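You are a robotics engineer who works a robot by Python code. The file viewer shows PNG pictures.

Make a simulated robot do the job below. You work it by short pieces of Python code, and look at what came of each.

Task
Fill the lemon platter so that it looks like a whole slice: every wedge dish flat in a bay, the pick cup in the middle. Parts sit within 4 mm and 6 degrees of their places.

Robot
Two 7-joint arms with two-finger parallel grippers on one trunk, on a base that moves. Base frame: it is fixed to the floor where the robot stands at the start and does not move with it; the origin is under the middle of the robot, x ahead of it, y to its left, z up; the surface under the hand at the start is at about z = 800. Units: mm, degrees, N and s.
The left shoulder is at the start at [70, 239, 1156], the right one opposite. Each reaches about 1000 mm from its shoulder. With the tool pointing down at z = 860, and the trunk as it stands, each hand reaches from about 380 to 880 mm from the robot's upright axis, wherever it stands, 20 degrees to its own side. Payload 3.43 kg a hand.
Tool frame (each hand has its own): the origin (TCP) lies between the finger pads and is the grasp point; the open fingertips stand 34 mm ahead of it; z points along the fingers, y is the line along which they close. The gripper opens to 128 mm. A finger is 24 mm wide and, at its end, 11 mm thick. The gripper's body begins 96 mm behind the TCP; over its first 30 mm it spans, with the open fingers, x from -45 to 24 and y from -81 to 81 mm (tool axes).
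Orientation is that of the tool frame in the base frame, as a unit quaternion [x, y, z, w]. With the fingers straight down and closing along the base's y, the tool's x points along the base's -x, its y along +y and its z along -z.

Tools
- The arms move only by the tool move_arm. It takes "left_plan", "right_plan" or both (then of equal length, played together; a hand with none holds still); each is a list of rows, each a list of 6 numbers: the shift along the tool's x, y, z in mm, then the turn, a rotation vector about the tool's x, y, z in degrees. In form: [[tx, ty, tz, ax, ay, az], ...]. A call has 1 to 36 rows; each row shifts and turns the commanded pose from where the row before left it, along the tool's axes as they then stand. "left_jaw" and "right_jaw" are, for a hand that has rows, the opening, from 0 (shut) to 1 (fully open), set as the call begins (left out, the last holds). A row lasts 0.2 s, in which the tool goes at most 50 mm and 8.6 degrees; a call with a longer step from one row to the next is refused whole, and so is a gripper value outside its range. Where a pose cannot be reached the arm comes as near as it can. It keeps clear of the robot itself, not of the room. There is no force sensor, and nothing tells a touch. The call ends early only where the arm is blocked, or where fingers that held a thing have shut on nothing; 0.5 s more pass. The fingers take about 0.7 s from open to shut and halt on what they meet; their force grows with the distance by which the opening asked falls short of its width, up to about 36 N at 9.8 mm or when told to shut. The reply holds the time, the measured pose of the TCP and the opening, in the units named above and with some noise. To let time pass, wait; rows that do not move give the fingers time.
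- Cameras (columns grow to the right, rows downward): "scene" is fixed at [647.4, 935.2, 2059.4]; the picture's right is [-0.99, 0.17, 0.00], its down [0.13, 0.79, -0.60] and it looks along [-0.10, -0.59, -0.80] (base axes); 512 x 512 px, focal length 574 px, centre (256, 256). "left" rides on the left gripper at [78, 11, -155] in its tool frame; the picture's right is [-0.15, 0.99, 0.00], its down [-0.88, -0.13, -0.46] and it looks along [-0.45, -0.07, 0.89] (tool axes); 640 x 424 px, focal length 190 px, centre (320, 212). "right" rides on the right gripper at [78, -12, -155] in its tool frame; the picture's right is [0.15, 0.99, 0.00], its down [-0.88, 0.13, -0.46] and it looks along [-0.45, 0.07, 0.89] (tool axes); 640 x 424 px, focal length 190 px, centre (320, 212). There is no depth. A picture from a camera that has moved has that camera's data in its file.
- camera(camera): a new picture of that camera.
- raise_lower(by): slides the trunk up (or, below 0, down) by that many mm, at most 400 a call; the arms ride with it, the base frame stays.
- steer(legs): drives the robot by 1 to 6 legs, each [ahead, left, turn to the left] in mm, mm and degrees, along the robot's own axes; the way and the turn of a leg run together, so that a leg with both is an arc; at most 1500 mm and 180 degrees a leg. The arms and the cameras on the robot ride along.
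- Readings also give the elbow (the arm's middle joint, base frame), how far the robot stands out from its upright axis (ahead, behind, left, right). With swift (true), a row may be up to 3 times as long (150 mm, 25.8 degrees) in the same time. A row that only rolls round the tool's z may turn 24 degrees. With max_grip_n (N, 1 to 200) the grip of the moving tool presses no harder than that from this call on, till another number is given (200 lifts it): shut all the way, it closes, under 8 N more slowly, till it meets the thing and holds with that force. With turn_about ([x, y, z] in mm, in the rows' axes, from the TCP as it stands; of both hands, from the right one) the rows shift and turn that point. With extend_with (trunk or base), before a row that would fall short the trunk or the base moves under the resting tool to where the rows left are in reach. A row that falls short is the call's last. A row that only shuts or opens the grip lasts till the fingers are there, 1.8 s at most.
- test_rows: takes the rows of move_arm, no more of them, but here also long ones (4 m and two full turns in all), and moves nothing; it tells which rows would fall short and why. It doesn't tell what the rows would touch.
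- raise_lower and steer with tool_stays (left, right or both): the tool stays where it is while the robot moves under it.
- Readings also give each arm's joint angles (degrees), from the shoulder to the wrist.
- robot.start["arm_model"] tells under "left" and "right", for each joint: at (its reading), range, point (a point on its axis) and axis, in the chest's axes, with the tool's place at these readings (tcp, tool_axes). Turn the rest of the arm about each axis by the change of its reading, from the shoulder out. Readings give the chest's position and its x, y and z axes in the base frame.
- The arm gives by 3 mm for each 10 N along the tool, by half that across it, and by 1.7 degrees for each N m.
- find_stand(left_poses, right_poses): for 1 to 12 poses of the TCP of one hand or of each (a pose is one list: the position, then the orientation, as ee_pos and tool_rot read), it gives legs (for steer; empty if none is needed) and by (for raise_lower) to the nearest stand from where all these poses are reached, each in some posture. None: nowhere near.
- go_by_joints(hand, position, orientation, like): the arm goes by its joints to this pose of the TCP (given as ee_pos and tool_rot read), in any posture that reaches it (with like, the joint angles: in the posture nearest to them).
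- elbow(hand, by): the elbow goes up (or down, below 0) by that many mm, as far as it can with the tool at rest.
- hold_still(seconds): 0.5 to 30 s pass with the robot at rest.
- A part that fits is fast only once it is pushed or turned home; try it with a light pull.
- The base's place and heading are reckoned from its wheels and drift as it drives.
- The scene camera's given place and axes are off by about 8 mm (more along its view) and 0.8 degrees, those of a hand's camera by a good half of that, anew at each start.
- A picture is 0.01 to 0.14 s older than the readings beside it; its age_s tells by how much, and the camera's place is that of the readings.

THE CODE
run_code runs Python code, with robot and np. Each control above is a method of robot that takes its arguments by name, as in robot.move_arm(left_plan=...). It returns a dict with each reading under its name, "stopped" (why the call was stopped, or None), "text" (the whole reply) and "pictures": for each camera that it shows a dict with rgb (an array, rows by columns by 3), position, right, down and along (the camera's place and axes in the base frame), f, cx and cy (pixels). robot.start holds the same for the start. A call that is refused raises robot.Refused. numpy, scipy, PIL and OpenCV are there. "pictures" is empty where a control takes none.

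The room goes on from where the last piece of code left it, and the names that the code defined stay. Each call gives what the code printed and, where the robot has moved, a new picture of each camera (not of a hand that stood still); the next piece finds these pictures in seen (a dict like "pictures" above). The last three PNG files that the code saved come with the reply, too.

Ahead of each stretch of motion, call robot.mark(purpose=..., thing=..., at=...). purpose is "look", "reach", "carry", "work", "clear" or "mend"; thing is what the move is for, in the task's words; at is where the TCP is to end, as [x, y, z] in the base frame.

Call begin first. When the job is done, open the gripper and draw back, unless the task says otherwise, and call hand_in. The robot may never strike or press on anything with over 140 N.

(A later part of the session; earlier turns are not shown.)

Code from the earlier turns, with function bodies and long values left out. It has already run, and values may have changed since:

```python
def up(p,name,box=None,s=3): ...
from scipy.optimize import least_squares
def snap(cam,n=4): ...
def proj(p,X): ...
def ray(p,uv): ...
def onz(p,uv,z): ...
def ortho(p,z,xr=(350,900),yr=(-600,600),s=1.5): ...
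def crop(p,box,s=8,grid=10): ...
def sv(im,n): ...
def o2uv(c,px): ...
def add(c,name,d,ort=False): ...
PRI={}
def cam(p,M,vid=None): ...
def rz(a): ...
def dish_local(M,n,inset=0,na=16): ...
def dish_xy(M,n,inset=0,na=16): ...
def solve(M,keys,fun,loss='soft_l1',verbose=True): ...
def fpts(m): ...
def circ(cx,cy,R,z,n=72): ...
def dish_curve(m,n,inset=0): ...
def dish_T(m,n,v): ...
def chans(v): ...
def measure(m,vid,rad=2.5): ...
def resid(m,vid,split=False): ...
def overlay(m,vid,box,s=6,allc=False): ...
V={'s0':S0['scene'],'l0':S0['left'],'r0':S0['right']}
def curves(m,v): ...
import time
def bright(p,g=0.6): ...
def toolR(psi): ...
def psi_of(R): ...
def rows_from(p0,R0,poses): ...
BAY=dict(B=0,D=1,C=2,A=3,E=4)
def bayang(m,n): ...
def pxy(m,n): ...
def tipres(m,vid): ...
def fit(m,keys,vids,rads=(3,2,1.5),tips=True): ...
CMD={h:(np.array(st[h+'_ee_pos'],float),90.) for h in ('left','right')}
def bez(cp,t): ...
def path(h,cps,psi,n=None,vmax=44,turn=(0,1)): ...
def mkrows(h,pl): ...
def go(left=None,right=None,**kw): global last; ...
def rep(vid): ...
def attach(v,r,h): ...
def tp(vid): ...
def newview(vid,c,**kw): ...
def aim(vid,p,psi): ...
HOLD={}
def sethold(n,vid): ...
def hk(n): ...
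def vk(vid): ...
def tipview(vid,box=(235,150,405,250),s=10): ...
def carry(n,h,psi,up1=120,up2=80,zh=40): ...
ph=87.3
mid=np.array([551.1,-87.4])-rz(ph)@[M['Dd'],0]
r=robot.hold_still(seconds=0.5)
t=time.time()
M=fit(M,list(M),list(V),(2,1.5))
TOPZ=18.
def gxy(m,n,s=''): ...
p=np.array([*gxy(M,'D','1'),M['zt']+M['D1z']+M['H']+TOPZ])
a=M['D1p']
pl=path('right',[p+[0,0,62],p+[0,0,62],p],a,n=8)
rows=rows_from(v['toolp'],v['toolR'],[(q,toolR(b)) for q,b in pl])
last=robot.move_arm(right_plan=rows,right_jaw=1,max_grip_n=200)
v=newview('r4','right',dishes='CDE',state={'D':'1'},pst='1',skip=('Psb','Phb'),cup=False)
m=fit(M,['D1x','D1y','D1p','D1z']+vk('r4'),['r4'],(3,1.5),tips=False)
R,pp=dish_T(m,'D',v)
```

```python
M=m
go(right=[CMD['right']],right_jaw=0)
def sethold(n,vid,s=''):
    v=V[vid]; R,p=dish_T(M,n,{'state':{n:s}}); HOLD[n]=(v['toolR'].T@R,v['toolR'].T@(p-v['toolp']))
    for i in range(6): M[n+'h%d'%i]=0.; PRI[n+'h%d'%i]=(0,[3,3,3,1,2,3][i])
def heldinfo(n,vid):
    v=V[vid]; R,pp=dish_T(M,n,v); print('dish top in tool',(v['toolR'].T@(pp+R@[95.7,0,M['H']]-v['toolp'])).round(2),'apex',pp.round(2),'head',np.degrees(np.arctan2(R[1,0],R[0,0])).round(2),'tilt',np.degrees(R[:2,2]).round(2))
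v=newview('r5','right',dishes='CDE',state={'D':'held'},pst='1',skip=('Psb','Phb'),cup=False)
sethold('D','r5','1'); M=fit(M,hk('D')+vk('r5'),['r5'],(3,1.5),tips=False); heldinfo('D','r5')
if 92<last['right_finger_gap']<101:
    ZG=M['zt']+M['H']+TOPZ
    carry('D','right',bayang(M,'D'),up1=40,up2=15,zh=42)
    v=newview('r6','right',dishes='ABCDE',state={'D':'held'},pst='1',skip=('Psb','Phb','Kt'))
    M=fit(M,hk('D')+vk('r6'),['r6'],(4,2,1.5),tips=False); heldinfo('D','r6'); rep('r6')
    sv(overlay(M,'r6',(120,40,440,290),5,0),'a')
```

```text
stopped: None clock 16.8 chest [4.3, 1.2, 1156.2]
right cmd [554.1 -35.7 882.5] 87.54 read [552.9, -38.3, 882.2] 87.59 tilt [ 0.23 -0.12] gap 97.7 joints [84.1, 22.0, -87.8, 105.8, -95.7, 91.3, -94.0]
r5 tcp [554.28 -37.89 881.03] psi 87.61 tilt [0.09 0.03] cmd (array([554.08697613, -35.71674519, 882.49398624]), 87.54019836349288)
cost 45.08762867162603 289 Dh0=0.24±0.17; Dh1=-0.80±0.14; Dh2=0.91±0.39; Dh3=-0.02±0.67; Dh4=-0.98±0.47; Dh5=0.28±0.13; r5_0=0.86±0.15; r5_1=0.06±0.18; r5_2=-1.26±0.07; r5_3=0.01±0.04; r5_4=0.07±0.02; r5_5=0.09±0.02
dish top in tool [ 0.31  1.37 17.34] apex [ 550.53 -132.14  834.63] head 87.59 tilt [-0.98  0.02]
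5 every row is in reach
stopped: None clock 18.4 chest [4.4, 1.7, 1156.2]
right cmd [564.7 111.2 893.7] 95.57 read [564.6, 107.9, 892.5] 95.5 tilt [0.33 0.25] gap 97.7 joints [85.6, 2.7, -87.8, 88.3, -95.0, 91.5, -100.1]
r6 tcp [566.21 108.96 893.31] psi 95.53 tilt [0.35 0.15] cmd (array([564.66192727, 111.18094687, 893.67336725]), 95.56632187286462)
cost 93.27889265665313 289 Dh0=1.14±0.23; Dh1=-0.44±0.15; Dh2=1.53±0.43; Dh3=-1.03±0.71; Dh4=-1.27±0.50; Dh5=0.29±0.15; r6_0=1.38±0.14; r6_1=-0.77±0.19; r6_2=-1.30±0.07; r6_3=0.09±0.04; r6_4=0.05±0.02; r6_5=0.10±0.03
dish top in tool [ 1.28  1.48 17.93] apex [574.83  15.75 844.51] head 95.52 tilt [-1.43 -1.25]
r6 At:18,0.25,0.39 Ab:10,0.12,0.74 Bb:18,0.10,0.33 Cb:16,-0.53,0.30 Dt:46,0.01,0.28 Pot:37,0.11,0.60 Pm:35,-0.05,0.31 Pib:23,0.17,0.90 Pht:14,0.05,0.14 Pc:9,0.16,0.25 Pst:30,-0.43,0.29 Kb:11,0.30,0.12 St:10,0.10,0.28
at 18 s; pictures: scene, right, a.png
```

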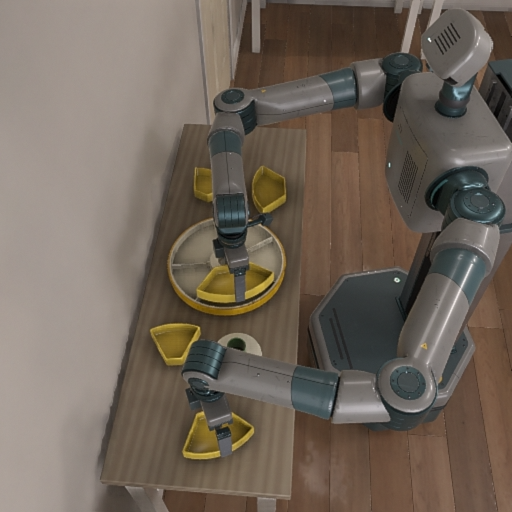

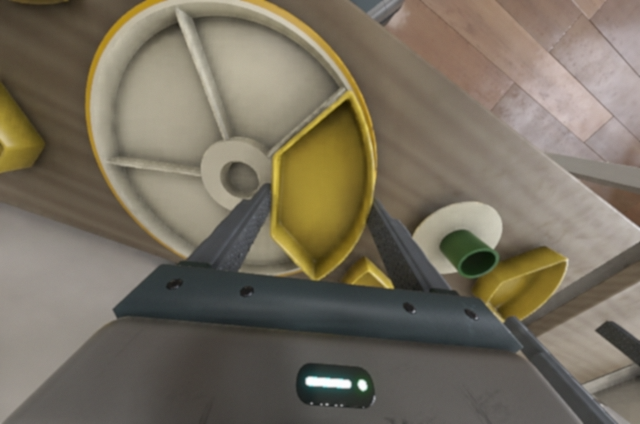

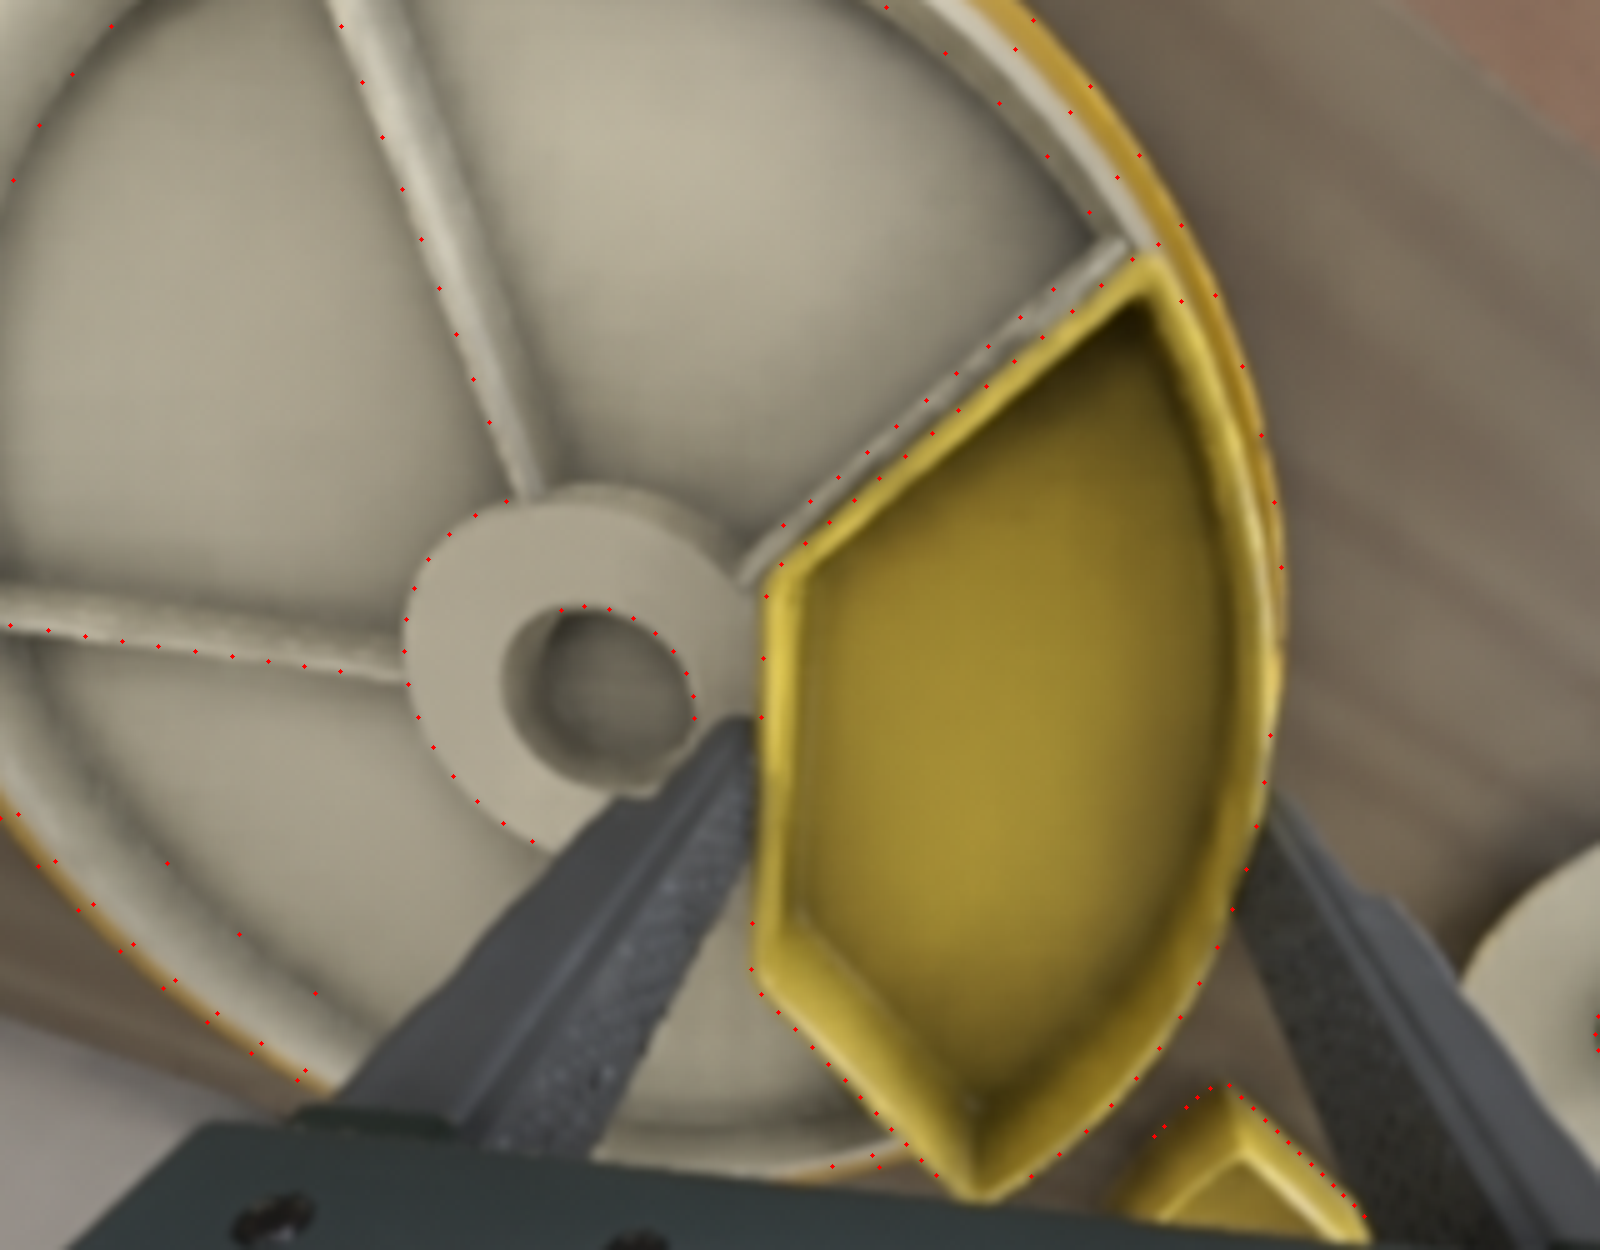

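```python
for k in PRI:
    if '_' in k: PRI[k]=(0,0.8 if int(k[-1])<3 else 0.15)
def newview(vid,c,**kw):
    v=snap(c,5); v.update(kw); V[vid]=v
    if c!='scene':
        attach(v,last,c)
        for i in range(6): M[vid+'_%d'%i]=0.; PRI[vid+'_%d'%i]=(0,0.8 if i<3 else 0.15)
        tp(vid)
    return v
PRI['tipy']=(0.1,0.2)
for k in ('r3','r4','r5','r6'): V[k]['skip']=('Psb','Phb','Kt','Pib')
t=time.time();M=fit(M,list(M),list(V),(1.5,));print(time.time()-t)
for k in ('r3','r4','r5','r6'): rep(k)
heldinfo('D','r6')
def clear(m,n,xy,ph,s='1'):
    L=dish_local(m,n)@rz(ph).T+xy-[m['Px'+s],m['Py'+s]]; i=BAY[n]
    a0=m['s%d'%i]+m['Pa'+s];a1=m['s%d'%((i+1)%5)]+m['Pa'+s]
    n0=rz(a0)@[0,1]; n1=rz(a1)@[0,-1]
    return np.array([L[0]@n0-m['ts']/2,L[1]@n0-m['ts']/2,L[-1]@n1-m['ts']/2,L[-2]@n1-m['ts']/2,*(m['Ri']-np.linalg.norm(L[[1,9,-2]],axis=1)),L[0]@(rz(ph)@[1,0])-m['Rh']])
def target(m,n,s='1'):
    r=least_squares(lambda x:(lambda c:c-c.mean())(clear(m,n,x[:2],x[2],s)),[m['Px'+s],m['Py'+s],bayang(m,n)+m['Pa'+s]]).x
    return r
for n in 'ABCDE':
    x=target(M,n); print(n,x.round(2),clear(M,n,x[:2],x[2]).round(1))
```

```text
cost 447.5432476320686 4126 zt=803.40±1.37; H=29.25±0.19; Rd=145.21±0.52; g=3.94±0.33; Ax=680.28±0.73; Ay=374.69±0.80; Ap=99.90±0.14; Aa=35.76±0.11; Ad=47.51±0.58; Bx=744.58±0.78; By=331.70±0.79; Bp=263.19±0.17; Ba=26.83±0.11; Bd=47.14±0.57; Cx=645.84±0.72; Cy=-204.33±0.63; Cp=230.51±0.09; Ca=30.95±0.09; Cd=46.92±0.53; Dx=480.66±0.72; Dy=-549.58±0.79; Dp=66.09±0.12; Da=46.06±0.09; Dd=47.02±0.53; Ex=319.41±0.71; Ey=-214.25±0.47; Ep=-9.16±0.08; Ea=39.93±0.09; Ed=46.27±0.56; scene0=3.59±1.77; scene1=-4.14±1.70; scene2=-0.80±1.87; scene3=0.39±0.05; scene4=-0.29±0.06; scene5=0.43±0.05; left0=2.43±0.46; left1=4.33±0.75; left2=5.34±1.27; left3=0.40±0.11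; left4=0.14±0.10; left5=0.29±0.10; right0=0.32±0.38; right1=-3.31±0.67; right2=2.53±1.25; right3=0.16±0.07; right4=-0.15±0.06; right5=0.03±0.06; Px=574.77±0.57; Py=15.80±0.43; Ro=156.95±0.17; Rm=152.25±0.18; Ri=147.54±0.20; Hp=28.37±0.16; Hf=8.41±0.42; Rh=45.27±0.20; Hh=26.03±0.37; Rc=20.96±0.21; Hs=25.96±0.33; ts=5.22±0.32; s0=-4.33±0.11; s1=49.49±0.13; s2=141.36±0.11; s3=203.34±0.11; s4=275.51±0.11; Kx=589.92±0.62; Ky=300.20±0.53; Kr=21.64±0.24; Kz=38.08±0.42; Kh=38.13±1.47; Sx=589.82±0.62; Sy=300.08±0.53; Sr=58.04±0.21; Sz=34.51±0.31; scenebiasy=0.10±0.03; scenebiasb=0.30±0.06; scenebiasl=-0.09±0.06; leftbiasy=0.08±0.05; leftbiasb=0.00±0.08; leftbiasl=-0.18±0.08; rightbiasy=0.13±0.05; rightbiasb=0.30±0.09; rightbiasl=0.11±0.09; Hb=3.68±0.21; tipy=0.19±0.19; tipz=32.68±1.22; l0_0=-0.13±0.51; l0_1=0.72±0.57; l0_2=-0.11±0.56; l0_3=-0.05±0.10; l0_4=-0.01±0.10; l0_5=0.09±0.10; r0_0=-0.41±0.45; r0_1=-0.02±0.58; r0_2=1.55±0.41; r0_3=-0.05±0.08; r0_4=-0.00±0.06; r0_5=-0.05±0.06; l1_0=-0.09±0.59; l1_1=0.56±0.58; l1_2=0.36±0.59; l1_3=0.04±0.11; l1_4=-0.02±0.10; l1_5=-0.05±0.10; r1_0=-0.79±0.47; r1_1=0.02±0.52; r1_2=-0.23±0.42; r1_3=-0.05±0.09; r1_4=0.02±0.08; r1_5=0.06±0.07; r2_0=-0.24±0.48; r2_1=-0.05±0.51; r2_2=-0.46±0.46; r2_3=0.04±0.11; r2_4=-0.04±0.10; r2_5=-0.15±0.10; Dh0=0.03±0.59; Dh1=-1.15±0.67; Dh2=2.21±1.39; Dh3=-0.56±0.60; Dh4=-1.21±0.39; Dh5=0.31±0.11; r3_0=0.10±0.34; r3_1=0.36±0.44; r3_2=0.53±0.32; r3_3=0.07±0.08; r3_4=-0.06±0.06; r3_5=-0.01±0.06; D1x=551.07±0.61; D1y=-131.84±0.68; D1p=87.67±0.11; D1z=30.99±0.29; Px1=574.64±0.57; Py1=15.69±0.43; Pa1=0.16±0.08; r4_0=0.41±0.34; r4_1=-0.66±0.41; r4_2=0.45±0.32; r4_3=0.04±0.09; r4_4=0.06±0.06; r4_5=0.03±0.06; r5_0=0.69±0.34; r5_1=-0.14±0.40; r5_2=-0.98±0.32; r5_3=-0.06±0.08; r5_4=0.06±0.06; r5_5=0.03±0.06; r6_0=1.00±0.34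; r6_1=-0.12±0.39; r6_2=-0.91±0.33; r6_3=0.12±0.08; r6_4=0.02±0.06; r6_5=0.07±0.06
22.193317413330078
r3 At:25,-0.11,0.27 Ab:9,0.01,0.55 Ct:37,-0.03,0.15 Cb:20,0.06,0.20 Dt:47,0.03,0.21 Et:9,-0.06,0.22 Eb:18,0.10,0.16 Pot:63,-0.05,0.23 Pm:63,0.11,0.15 Pht:3,-0.24,0.01 Pc:5,-0.28,0.16 Pst:33,0.01,0.27 Kb:12,-0.04,0.13 St:16,0.02,0.24
r4 Ct:37,0.01,0.14 Cb:16,0.02,0.21 Dt:42,-0.01,0.33 Et:10,-0.13,0.17 Eb:18,0.01,0.13 Pot:45,0.09,0.45 Pm:44,0.00,0.11 Pht:8,-0.13,0.22 Pc:1,-1.15,0.00 Pst:19,0.00,0.15
r5 Ct:37,0.01,0.13 Cb:20,0.01,0.17 Dt:53,0.01,0.32 Et:10,-0.03,0.15 Eb:18,-0.06,0.18 Pot:46,0.05,0.49 Pm:45,-0.02,0.15 Pht:8,-0.05,0.25 Pst:17,0.02,0.14
r6 At:18,0.14,0.36 Ab:10,0.22,0.74 Bb:18,0.11,0.34 Cb:16,-0.16,0.23 Dt:46,0.03,0.34 Pot:37,-0.08,0.56 Pm:35,-0.04,0.27 Pht:14,0.06,0.20 Pc:9,0.13,0.24 Pst:30,-0.09,0.21 Kb:11,0.11,0.13 St:10,-0.01,0.22
dish top in tool [ 0.16  0.88 18.41] apex [575.96  15.01 844.6 ] head 95.49 tilt [-1.41 -0.78]
A [574.53  15.52 239.58] [1.8 2.3 1.8 2.3 2.2 2.1 2.2 2.4]
B [575.06  15.87  22.74] [1.6 1.7 1.6 1.7 1.9 1.9 1.9 2.3]
C [574.11  15.76 172.5 ] [1.6 1.7 1.6 1.7 1.9 1.8 1.9 2.2]
D [574.57  16.34  95.58] [1.7 1.5 1.7 1.5 1.9 1.7 1.9 2.4]
E [575.04  15.3  315.75] [1.8 2.1 1.8 2.1 1.9 1.8 1.9 1.6]
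at 18 s; pictures: none, as the robot has not moved
```

```python
def lower(n,vid,ztop,s='1',dxy=(0,0)):
    v=V[vid];h=v['cam']; R,pp=dish_T(M,n,v); x=target(M,n,s)
    cur=pp+R@[95.7,0,M['H']*0.7]; top=(pp+R@[95.7,0,M['H']])[2]
    d=np.r_[x[:2]+rz(x[2])@[95.7,0]-cur[:2]+dxy,M['zt']+ztop-top]; da=(x[2]-np.degrees(np.arctan2(R[1,0],R[0,0]))+180)%360-180
    print('delta',d.round(2),round(da,2))
    p0,a0=CMD[h]
    pl=[(p0+[d[0]*f,d[1]*f,d[2]*g],a0+da*f) for f,g in ((.7,.08),(1,.25),(1,.45),(1,.65),(1,.82),(1,.94),(1,1))]
    robot.mark(purpose='carry',thing='wedge dish',at=[float(q) for q in pl[-1][0]]); return go(**{h:pl})
lower('D','r6',43.2)
v=newview('r7','right',dishes='ABCDE',state={'D':'held'},pst='1',skip=('Psb','Phb','Kt','Pib'))
m=fit(M,hk('D')+vk('r7'),['r7'],(4,2,1.5),tips=False); M0=M; M=m; heldinfo('D','r7'); rep('r7'); M=M0
sv(overlay(m,'r7',(120,40,440,290),5,0),'a')
```

```text
delta [ -1.03   1.6  -28.3 ] 0.09
stopped: None clock 20.1 chest [4.4, 1.9, 1156.3]
right cmd [563.6 112.8 865.4] 95.66 read [562.3, 111.1, 865.6] 95.5 tilt [0.34 0.02] gap 97.7 joints [83.6, 2.3, -89.4, 87.7, -97.0, 89.9, -100.3]
r7 tcp [563.9  111.34 865.6 ] psi 95.63 tilt [0.28 0.09] cmd (array([563.6281527 , 112.78328882, 865.36839366]), np.float64(95.65639121348227))
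cost 34.16083589579781 230 Dh0=-0.67±0.18; Dh1=-1.75±0.15; Dh2=1.92±0.49; Dh3=-1.15±0.73; Dh4=-1.09±0.58; Dh5=0.32±0.14; r7_0=0.60±0.14; r7_1=0.42±0.23; r7_2=-0.57±0.06; r7_3=-0.03±0.05; r7_4=-0.08±0.02; r7_5=0.05±0.03
dish top in tool [-0.57  0.14 18.1 ] apex [574.44  17.01 816.3 ] head 95.59 tilt [-1.17 -1.3 ]
r7 At:19,-0.01,0.34 Ab:3,-0.17,0.36 Bb:6,-0.21,0.05 Cb:1,-0.25,0.00 Dt:50,0.03,0.40 Pot:33,0.04,0.57 Pm:32,0.00,0.26 Pht:14,-0.02,0.20 Pc:9,0.29,0.29 Pst:30,-0.01,0.22 Kb:11,0.01,0.05 St:10,0.06,0.27
at 20 s; pictures: scene, right, a.png
```

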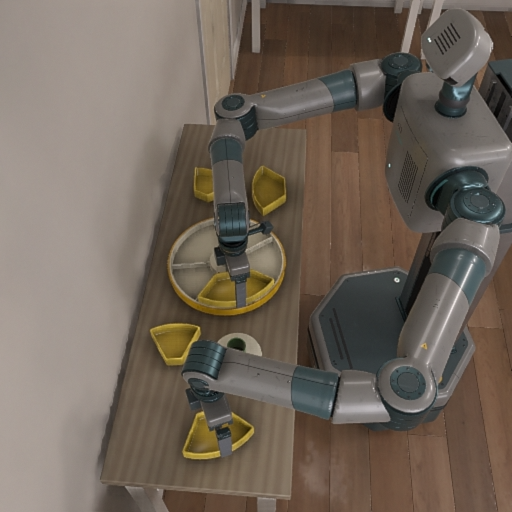

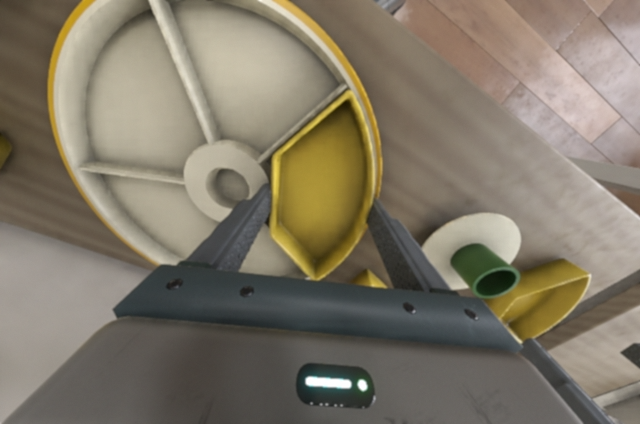

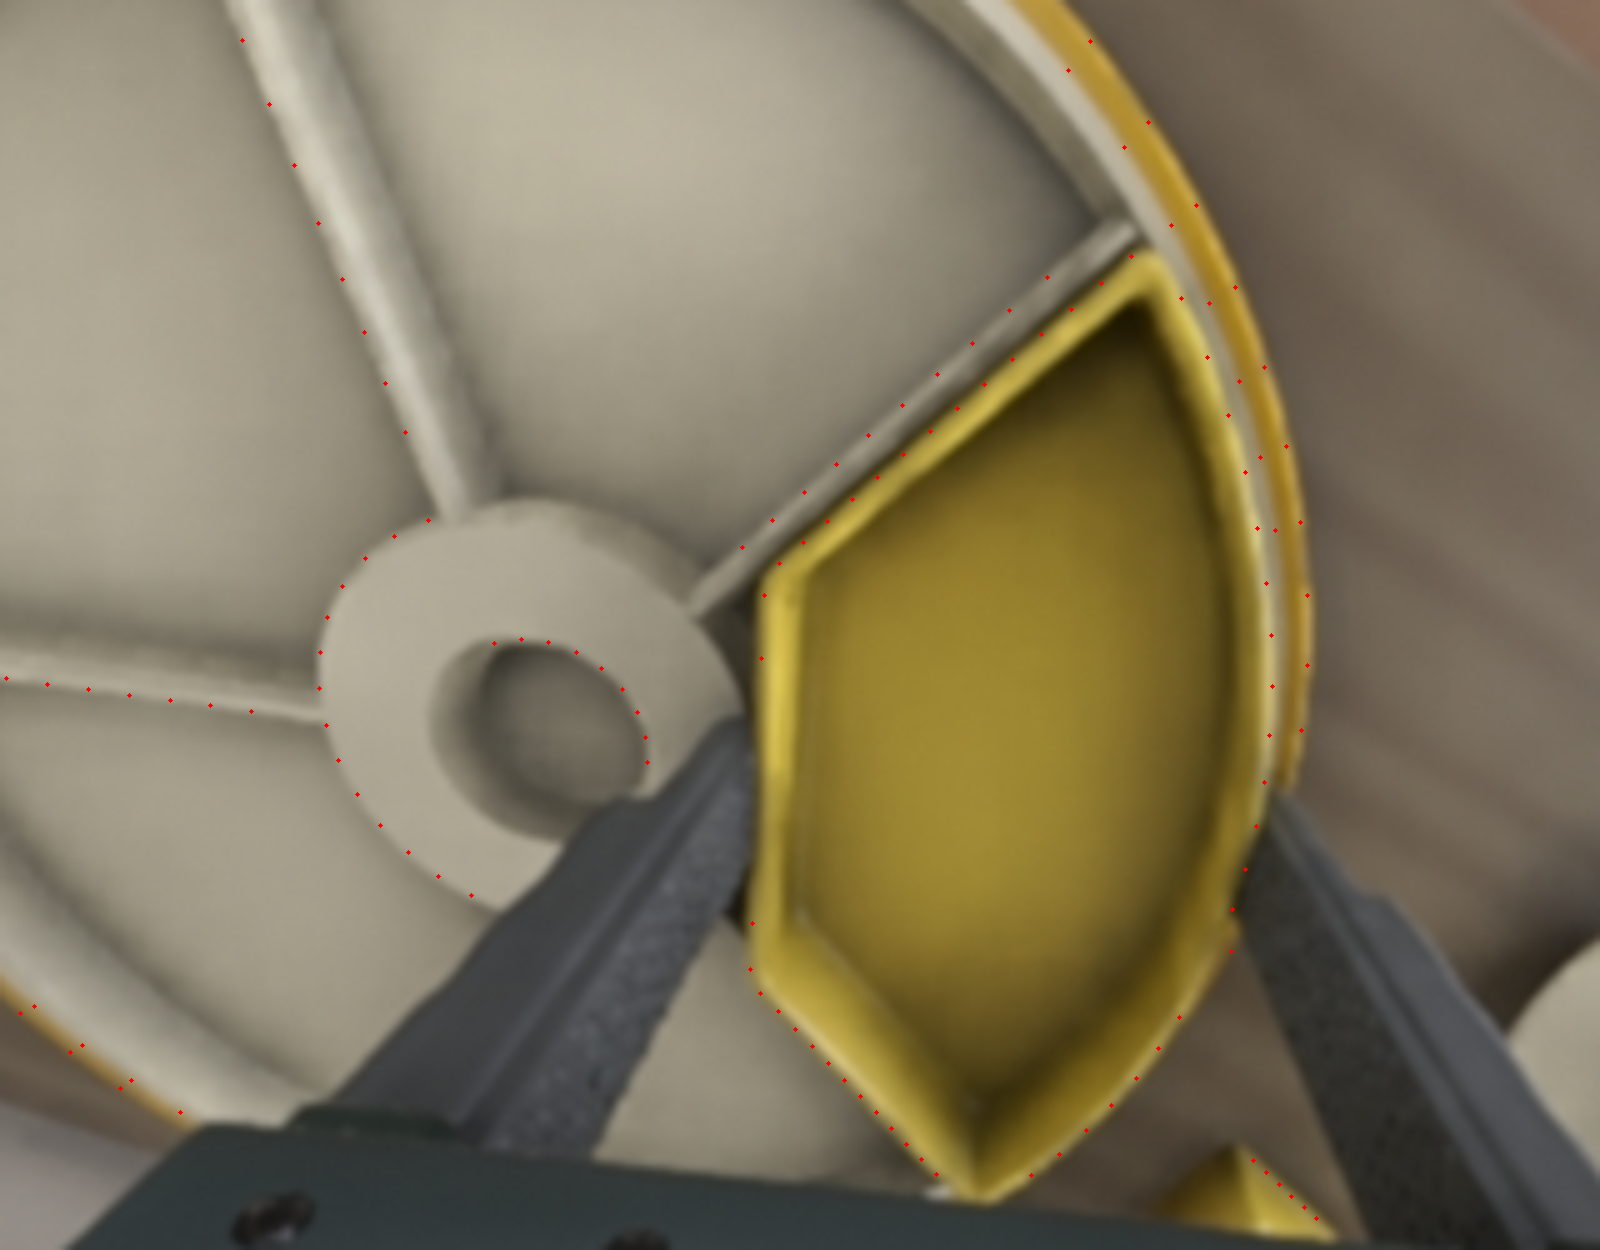

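```python
STATE={}
def release(n,h):
    robot.mark(purpose='clear',thing='wedge dish',at=[float(q) for q in CMD[h][0]])
    go(**{h:[CMD[h]],h+'_jaw':0.94})
    STATE[n]='2'; x=target(M,n); M.update({n+'2x':x[0],n+'2y':x[1],n+'2p':x[2],n+'2z':13.})
def sk(n,s='2'): return [n+s+q for q in ('xypz' if s else 'xyp')]
SK=('Psb','Phb','Kt','Pib')
release('D','right')
v=newview('r8','right',dishes='ABCDE',state=dict(STATE),pst='1',skip=SK)
M=fit(M,sk('D')+vk('r8'),['r8'],(4,2,1.5),tips=False); print(clear(M,'D',[M['D2x'],M['D2y']],M['D2p']).round(1))
def reach(n,h,psi,up1=105,up2=45,z=900):
    pe=np.array([*gxy(M,n),z]); pl=path(h,[CMD[h][0]+[0,0,up1],pe+[0,0,up2],pe],psi,turn=(0.1,0.97))
    t=robot.test_rows(**{h+'_plan':mkrows(h,pl)})['text']; print(len(pl),t, np.round([np.r_[q,b] for q,b in pl[:3]]))
    if 'every row' in t:
        robot.mark(purpose='reach',thing='wedge dish',at=[float(x) for x in pe]); return go(**{h:pl})
if M['D2z']<16:
    reach('C','right',M['Cp']-180,up1=130)
    v=newview('r9','right',dishes='CDE',state=dict(STATE),pst='1',skip=SK,cup=False)
    M=fit(M,vk('r9'),['r9'],(4,2,1.5),tips=False); rep('r9')
```

```text
stopped: None clock 20.7 chest [4.1, 2.1, 1156.3]
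right cmd [563.6 112.8 865.4] 95.66 read [561.9, 111.4, 865.3] 95.5 tilt [ 0.36 -0.33] gap 120.7 joints [83.6, 2.1, -89.5, 87.5, -96.9, 90.0, -100.3]
r8 tcp [564.51 110.29 865.55] psi 95.53 tilt [ 0.23 -0.18] cmd (array([563.6281527 , 112.78328882, 865.36839366]), np.float64(95.65639121348227))
cost 43.53894426775866 231 D2x=574.73±0.27; D2y=16.76±0.14; D2p=95.72±0.12; D2z=13.67±0.25; r8_0=2.10±0.14; r8_1=0.17±0.24; r8_2=-0.54±0.06; r8_3=0.06±0.05; r8_4=-0.10±0.02; r8_5=-0.06±0.03
[2.  2.  1.9 1.5 1.4 1.3 1.7 2.8]
12 every row is in reach [[564. 109. 885.  96.]
 [565.  85. 916.  94.]
 [567.  49. 933.  89.]]
stopped: None clock 23.6 chest [5.0, 0.5, 1156.7]
right cmd [ 584.8 -278.5  900. ] 50.51 read [583.7, -281.1, 899.6] 50.74 tilt [0.37 0.35] gap 121.0 joints [84.2, 50.2, -84.6, 107.5, -93.5, 91.4, -83.7]
r9 tcp [ 586.47 -282.27  899.65] psi 50.73 tilt [0.26 0.38] cmd (array([ 584.75385273, -278.4664164 ,  900.        ]), 50.51301036171142)
cost 35.18510384344231 192 r9_0=0.55±0.18; r9_1=-1.41±0.33; r9_2=-0.14±0.21; r9_3=0.02±0.08; r9_4=-0.01±0.04; r9_5=0.06±0.03
r9 Ct:45,-0.02,0.18 Cb:14,0.10,0.23 Et:6,-0.18,0.22 Eb:21,-0.25,0.18 Pot:12,-0.17,0.10 Pob:15,0.65,0.25 Pm:27,-0.07,0.14 Pit:15,0.14,0.50 Pht:5,-0.10,0.35 Pc:7,0.53,0.64 Pst:19,0.23,0.15
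at 24 s; pictures: scene, right
```

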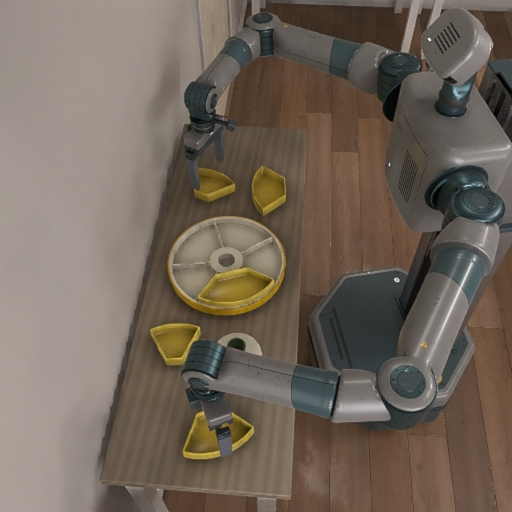

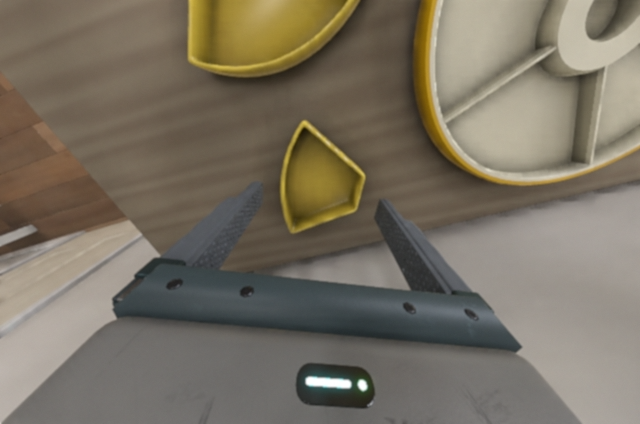

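```python
def truetool(vid):
    v=V[vid]; a=cam(v,M); b=cam(v,M,vid)
    Ra=np.stack([a[k] for k in('right','down','along')],1);Rb=np.stack([b[k] for k in('right','down','along')],1)
    D=Rb@Ra.T
    return b['position']+D@(v['toolp']-a['position']),D@v['toolR']
def aim(vid,p,psi):
    h=V[vid]['cam']; q,R=truetool(vid); e=(CMD[h][1]-psi_of(R)+180)%360-180
    return np.array(p)+CMD[h][0]-q,psi+e
def grip(n,vid,psi,vid2,dz=0,**kw):
    global M
    h=V[vid]['cam']
    p,a=aim(vid,[*gxy(M,n),M['zt']+M['H']+TOPZ+dz],psi); print(p,a)
    robot.mark(purpose='reach',thing='wedge dish',at=[float(x) for x in p])
    go(**{h:path(h,[p+[0,0,25],p],a,vmax=25)})
    go(**{h:[CMD[h]],h+'_jaw':0})
    newview(vid2,h,state={**STATE,n:'held'},pst='1',skip=SK,**kw)
    sethold(n,vid2); M=fit(M,hk(n)+vk(vid2),[vid2],(4,2,1.5),tips=False); heldinfo(n,vid2)
    return 93<last[h+'_finger_gap']<101
def heldinfo(n,vid):
    v=V[vid]; R,pp=dish_T(M,n,v); q,Rt=truetool(vid)
    print('dish top in tool',(Rt.T@(pp+R@[95.7,0,M['H']]-q)).round(2),'apex',pp.round(2),'head',np.degrees(np.arctan2(R[1,0],R[0,0])).round(2),'tilt',np.degrees(R[:2,2]).round(2))
heldinfo('D','r6')
def carry(n,vid,dpsi,up1=110,up2=35,ztop=71,vmax=40):
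    v=V[vid];h=v['cam']; R,pp=dish_T(M,n,v); x=target(M,n); q,Rt=truetool(vid)
    da=(x[2]-np.degrees(np.arctan2(R[1,0],R[0,0]))-dpsi+180)%360-180+dpsi
    top=pp+R@[95.7,0,M['H']]
    qe=np.r_[x[:2]+rz(x[2])@[95.7,0]+rz(da)@(q-top)[:2],M['zt']+ztop+(q-top)[2]]
    p0,a0=CMD[h]; pe=p0+qe-q
    pl=path(h,[p0+[0,0,up1],pe+[0,0,up2],pe],a0+da,turn=(0.1,0.97),vmax=vmax)
    t=robot.test_rows(**{h+'_plan':mkrows(h,pl)})['text']; print(len(pl),t,np.round([np.r_[w-p0,b] for w,b in pl]).tolist())
    if 'every row' in t:
        robot.mark(purpose='carry',thing='wedge dish',at=[float(x) for x in pe]); return go(**{h:pl})
def heldview(n,vid,h,**kw):
    global M
    newview(vid,h,state={**STATE,n:'held'},pst='1',skip=SK,**kw)
    M=fit(M,hk(n)+vk(vid),[vid],(4,2,1.5),tips=False); heldinfo(n,vid); rep(vid); print('target',target(M,n).round(2))
    sv(overlay(M,vid,(150,20,500,290),5,0),'a')
TOPZ=18.3
if grip('C','r9',M['Cp']-180,'r10',dishes='CE',cup=False):
    carry('C','r10',-58,up1=135)
    heldview('C','r11','right',dishes='BCDE',cup=False)
```

```text
dish top in tool [-0.87 -0.05 18.99] apex [576.04  14.92 844.67] head 95.47 tilt [-1.44 -0.76]
[ 583.93874818 -275.8209887   851.84956667] 50.35438467829212
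stopped: None clock 24.7 chest [4.9, 0.4, 1156.7]
right cmd [ 583.9 -275.8  851.8] 50.35 read [583.8, -277.8, 851.1] 50.23 tilt [0.15 0.07] gap 121.0 joints [79.9, 49.5, -86.1, 106.8, -97.6, 87.8, -83.0]
stopped: None clock 25.6 chest [5.0, 0.5, 1156.7]
right cmd [ 583.9 -275.8  851.8] 50.35 read [583.7, -277.6, 850.6] 50.23 tilt [0. 0.] gap 97.3 joints [79.8, 49.5, -86.1, 106.8, -97.6, 87.8, -83.0]
r10 tcp [ 584.79 -277.32  850.35] psi 50.15 tilt [0.08 0.2 ] cmd (array([ 583.93874818, -275.8209887 ,  851.84956667]), 50.35438467829212)
cost 22.65941500777941 148 Ch0=0.11±0.23; Ch1=0.99±0.16; Ch2=0.65±0.58; Ch3=-0.14±0.67; Ch4=-0.70±1.01; Ch5=0.13±0.16; r10_0=-0.18±0.32; r10_1=-0.50±0.31; r10_2=-0.17±0.23; r10_3=-0.00±0.11; r10_4=-0.01±0.07; r10_5=0.06±0.04
dish top in tool [-0.95  0.65 18.26] apex [ 646.75 -203.74  802.99] head -129.62 tilt [-0.63  0.35]
11 every row is in reach [[-1.0, 2.0, 19.0, 50.0], [-7.0, 20.0, 50.0, 47.0], [-17.0, 51.0, 70.0, 40.0], [-29.0, 85.0, 80.0, 34.0], [-41.0, 120.0, 84.0, 27.0], [-54.0, 156.0, 85.0, 20.0], [-66.0, 191.0, 82.0, 14.0], [-78.0, 227.0, 77.0, 7.0], [-90.0, 261.0, 69.0, 0.0], [-101.0, 295.0, 55.0, -6.0], [-106.0, 307.0, 42.0, -8.0]]
stopped: None clock 28.4 chest [5.5, 2.0, 1154.2]
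right cmd [478.3  30.7 894.2] -7.52 read [477.9, 30.2, 894.3] -7.7 tilt [0.17 0.15] gap 97.3 joints [84.0, 13.8, -86.6, 113.0, -95.1, 93.9, 16.5]
r11 tcp [477.72  28.92 892.19] psi -7.68 tilt [0.09 0.23] cmd (array([478.3467089 ,  30.67991463, 894.23743791]), -7.52272397838945)
cost 44.9001920373165 232 Ch0=1.51±0.25; Ch1=2.41±0.17; Ch2=-0.32±0.58; Ch3=0.55±0.66; Ch4=-1.27±1.04; Ch5=0.40±0.16; r11_0=1.10±0.32; r11_1=-0.71±0.29; r11_2=-1.69±0.23; r11_3=-0.03±0.07; r11_4=0.05±0.06; r11_5=0.04±0.06
dish top in tool [-0.42  0.87 18.59] apex [574.19  16.43 844.42] head 172.28 tilt [0.84 0.99]
r11 Bb:3,-0.09,0.09 Ct:36,0.07,0.34 Cb:14,-0.06,0.19 Dt:53,0.05,0.43 Pot:47,-0.21,0.48 Pm:38,0.07,0.28 Pht:12,-0.00,0.46 Pc:7,-0.12,0.56 Pst:10,0.20,0.48
target [574.11  15.76 172.5 ]
at 28 s; pictures: scene, right, a.png
```

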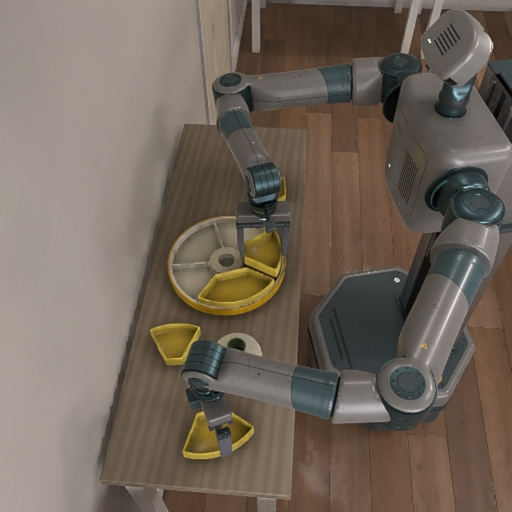

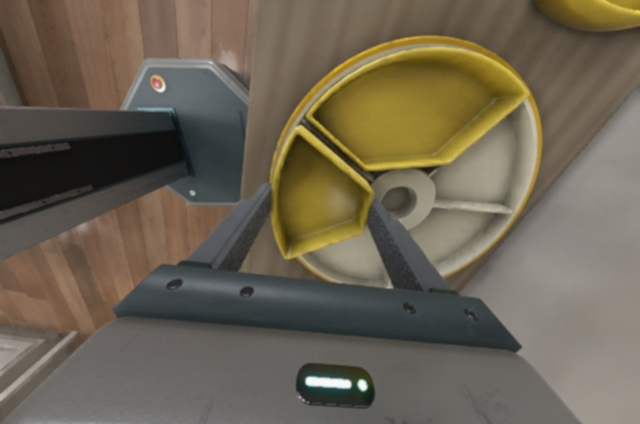

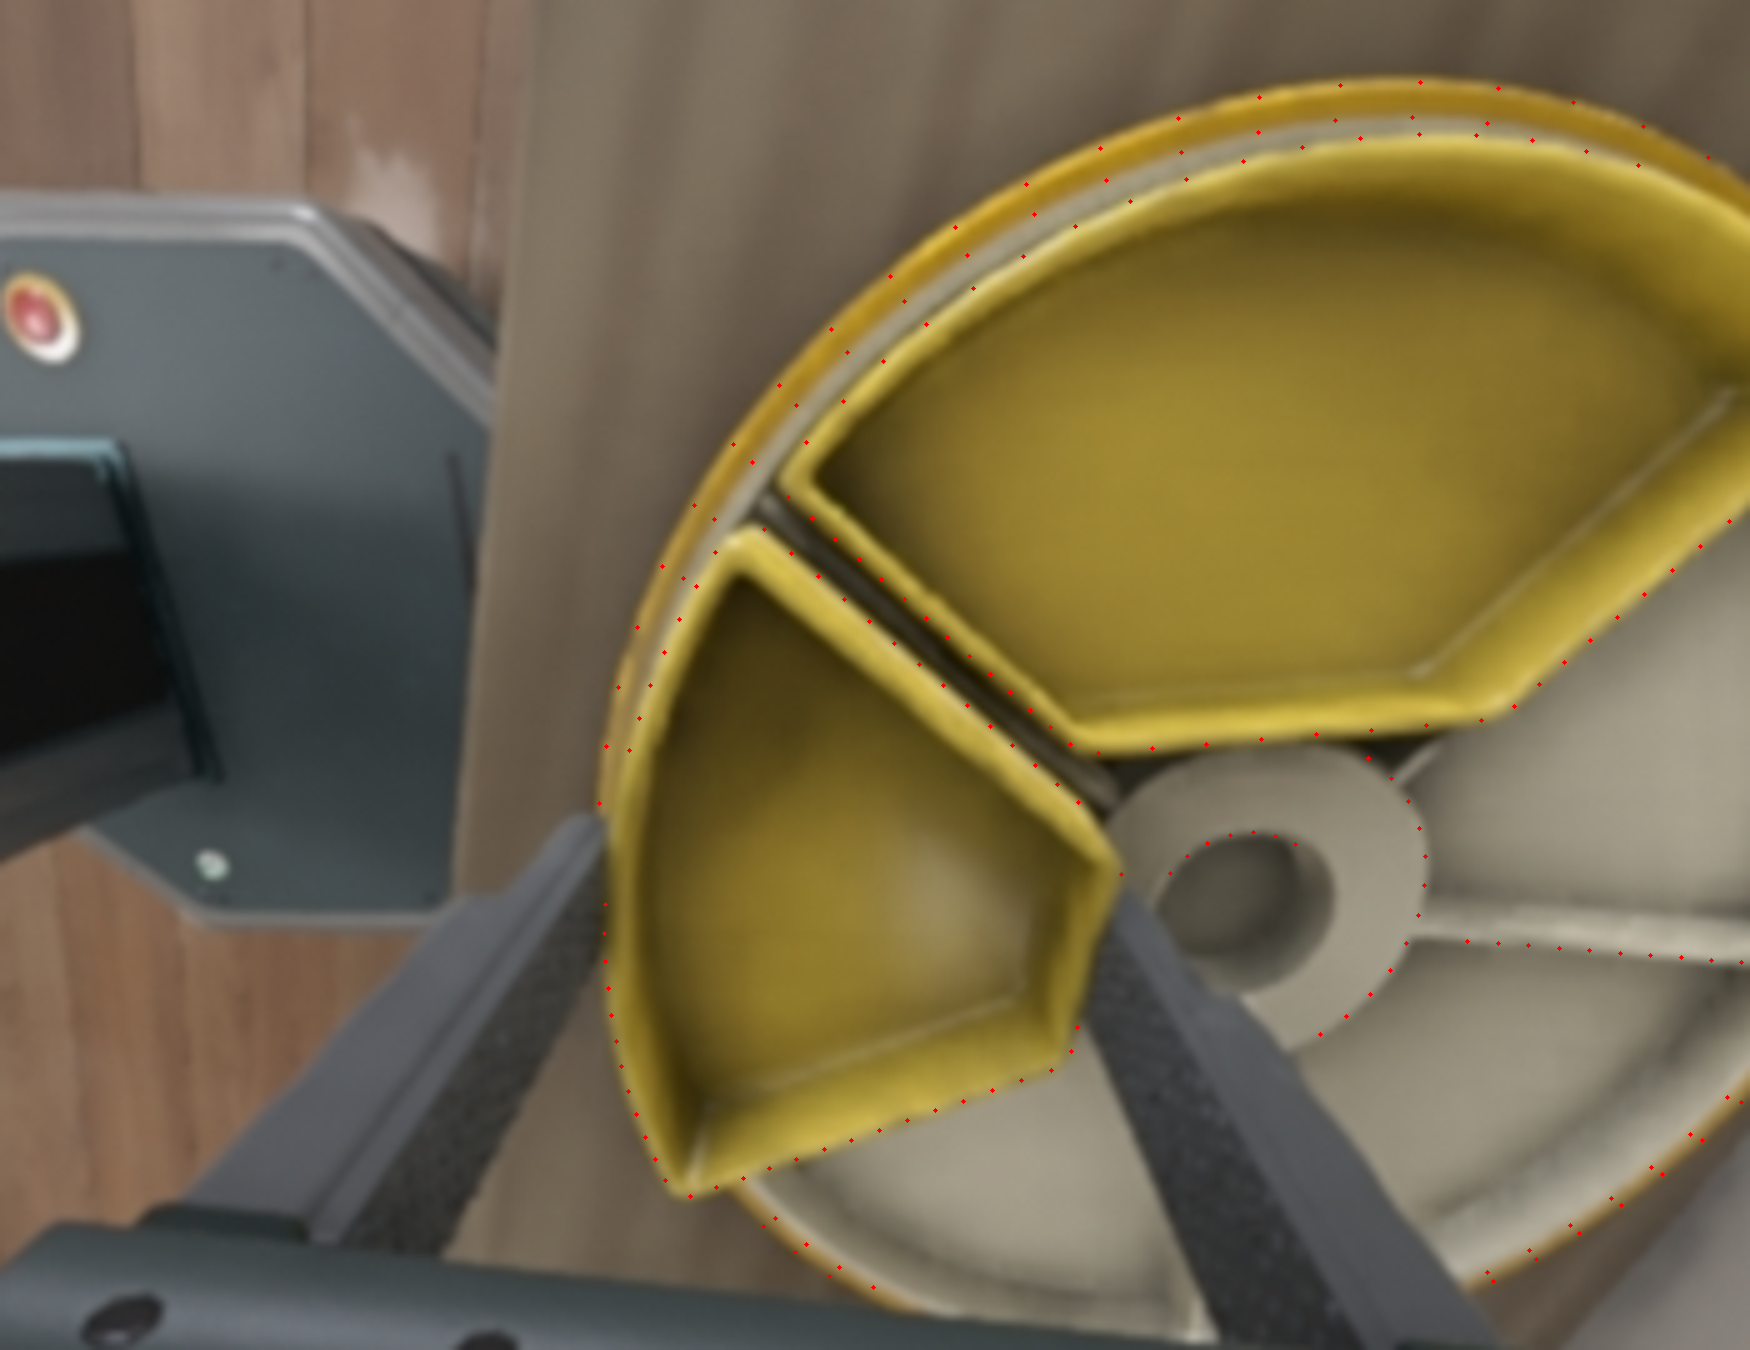

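```python
def topz(n,vid):
    R,pp=dish_T(M,n,V[vid]); return (pp+R@[95.7,0,M['H']])[2]-M['zt']
def seated(n,vid,h,**kw):
    global M
    newview(vid,h,state=dict(STATE),pst='1',skip=SK,**kw)
    M=fit(M,sk(n)+vk(vid),[vid],(4,2,1.5),tips=False); print('gaps',clear(M,n,[M[n+'2x'],M[n+'2y']],M[n+'2p']).round(1))
    return M[n+'2z']<15.5
lower('C','r11',43.0)
heldview('C','r12','right',dishes='CD',cup=False); print(topz('C','r12'))
if topz('C','r12')<45.5:
    release('C','right')
    if seated('C','r13','right',dishes='CD',cup=False):
        reach('E','right',M['Ep'],up1=110,up2=35)
        v=newview('r14','right',dishes='CDE',state=dict(STATE),pst='1',skip=SK,cup=False)
        M=fit(M,vk('r14'),['r14'],(4,2,1.5),tips=False); rep('r14')
```

```text
delta [ -0.44  -1.39 -28.43] 0.23
stopped: None clock 30.3 chest [5.5, 2.1, 1154.3]
right cmd [477.9  29.3 865.8] -7.3 read [478.1, 28.8, 864.8] -7.54 tilt [-0.06  0.25] gap 97.3 joints [81.7, 14.1, -88.4, 112.7, -98.0, 92.5, 15.9]
r12 tcp [478.91  28.16 864.97] psi -7.7 tilt [0.02 0.32] cmd (array([477.90866994,  29.28926105, 865.80976087]), np.float64(-7.296370415752847))
cost 45.66020832975017 221 Ch0=-1.43±0.25; Ch1=-0.08±0.18; Ch2=1.72±0.69; Ch3=-0.28±0.78; Ch4=-1.99±1.21; Ch5=0.08±0.20; r12_0=-0.14±0.26; r12_1=-0.89±0.24; r12_2=-1.46±0.21; r12_3=-0.18±0.06; r12_4=0.01±0.06; r12_5=-0.07±0.06
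dish top in tool [-2.6  -0.5  20.56] apex [572.76  13.43 816.4 ] head 172.59 tilt [0.18 1.73]
r12 Ct:30,0.02,0.49 Cb:14,0.07,0.25 Dt:53,-0.04,0.42 Pot:45,-0.11,0.64 Pm:38,0.10,0.29 Pht:12,-0.11,0.47 Pc:7,-0.03,0.23 Pst:10,-0.00,0.17
target [574.11  15.76 172.5 ]
42.15200961694234
stopped: None clock 30.8 chest [5.1, 2.1, 1154.3]
right cmd [477.9  29.3 865.8] -7.3 read [477.8, 29.0, 864.6] -7.54 tilt [0.09 0.08] gap 120.5 joints [81.7, 14.0, -88.5, 112.7, -98.0, 92.5, 16.0]
r13 tcp [477.4   27.9  865.15] psi -7.64 tilt [0.06 0.11] cmd (array([477.90866994,  29.28926105, 865.80976087]), np.float64(-7.296370415752847))
cost 40.49097112360201 207 C2x=574.21±0.21; C2y=16.79±0.47; C2p=173.30±0.27; C2z=13.06±0.54; r13_0=1.09±0.26; r13_1=-1.13±0.25; r13_2=-1.39±0.21; r13_3=-0.08±0.06; r13_4=-0.02±0.06; r13_5=-0.00±0.06
gaps [1.5 2.9 1.8 0.6 1.3 1.8 2.4 2.2]
9 every row is in reach [[477.  26. 885.  -7.]
 [471.   3. 915.  -7.]
 [463. -32. 930.  -8.]]
stopped: None clock 33.2 chest [4.6, 0.5, 1158.4]
right cmd [ 413.9 -229.5  900. ] -9.16 read [410.5, -230.4, 898.0] -9.33 tilt [0.28 0.38] gap 120.5 joints [81.7, 53.8, -84.4, 139.7, -94.5, 92.6, 4.7]
r14 tcp [ 411.75 -232.47  897.57] psi -9.3 tilt [0.3  0.31] cmd (array([ 413.92920446, -229.48423513,  900.        ]), -9.158451939043173)
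cost 22.32155410362571 125 r14_0=0.25±0.36; r14_1=-0.38±0.47; r14_2=-0.62±0.23; r14_3=0.03±0.10; r14_4=0.06±0.08; r14_5=-0.09±0.05
r14 Et:45,0.07,0.23 Eb:14,-0.04,0.19 Pot:9,-0.12,0.30 Pob:13,0.60,0.19 Pm:21,-0.30,0.08 Pit:11,0.36,0.38 Pst:6,0.33,0.09
at 33 s; pictures: scene, right, a.png
```

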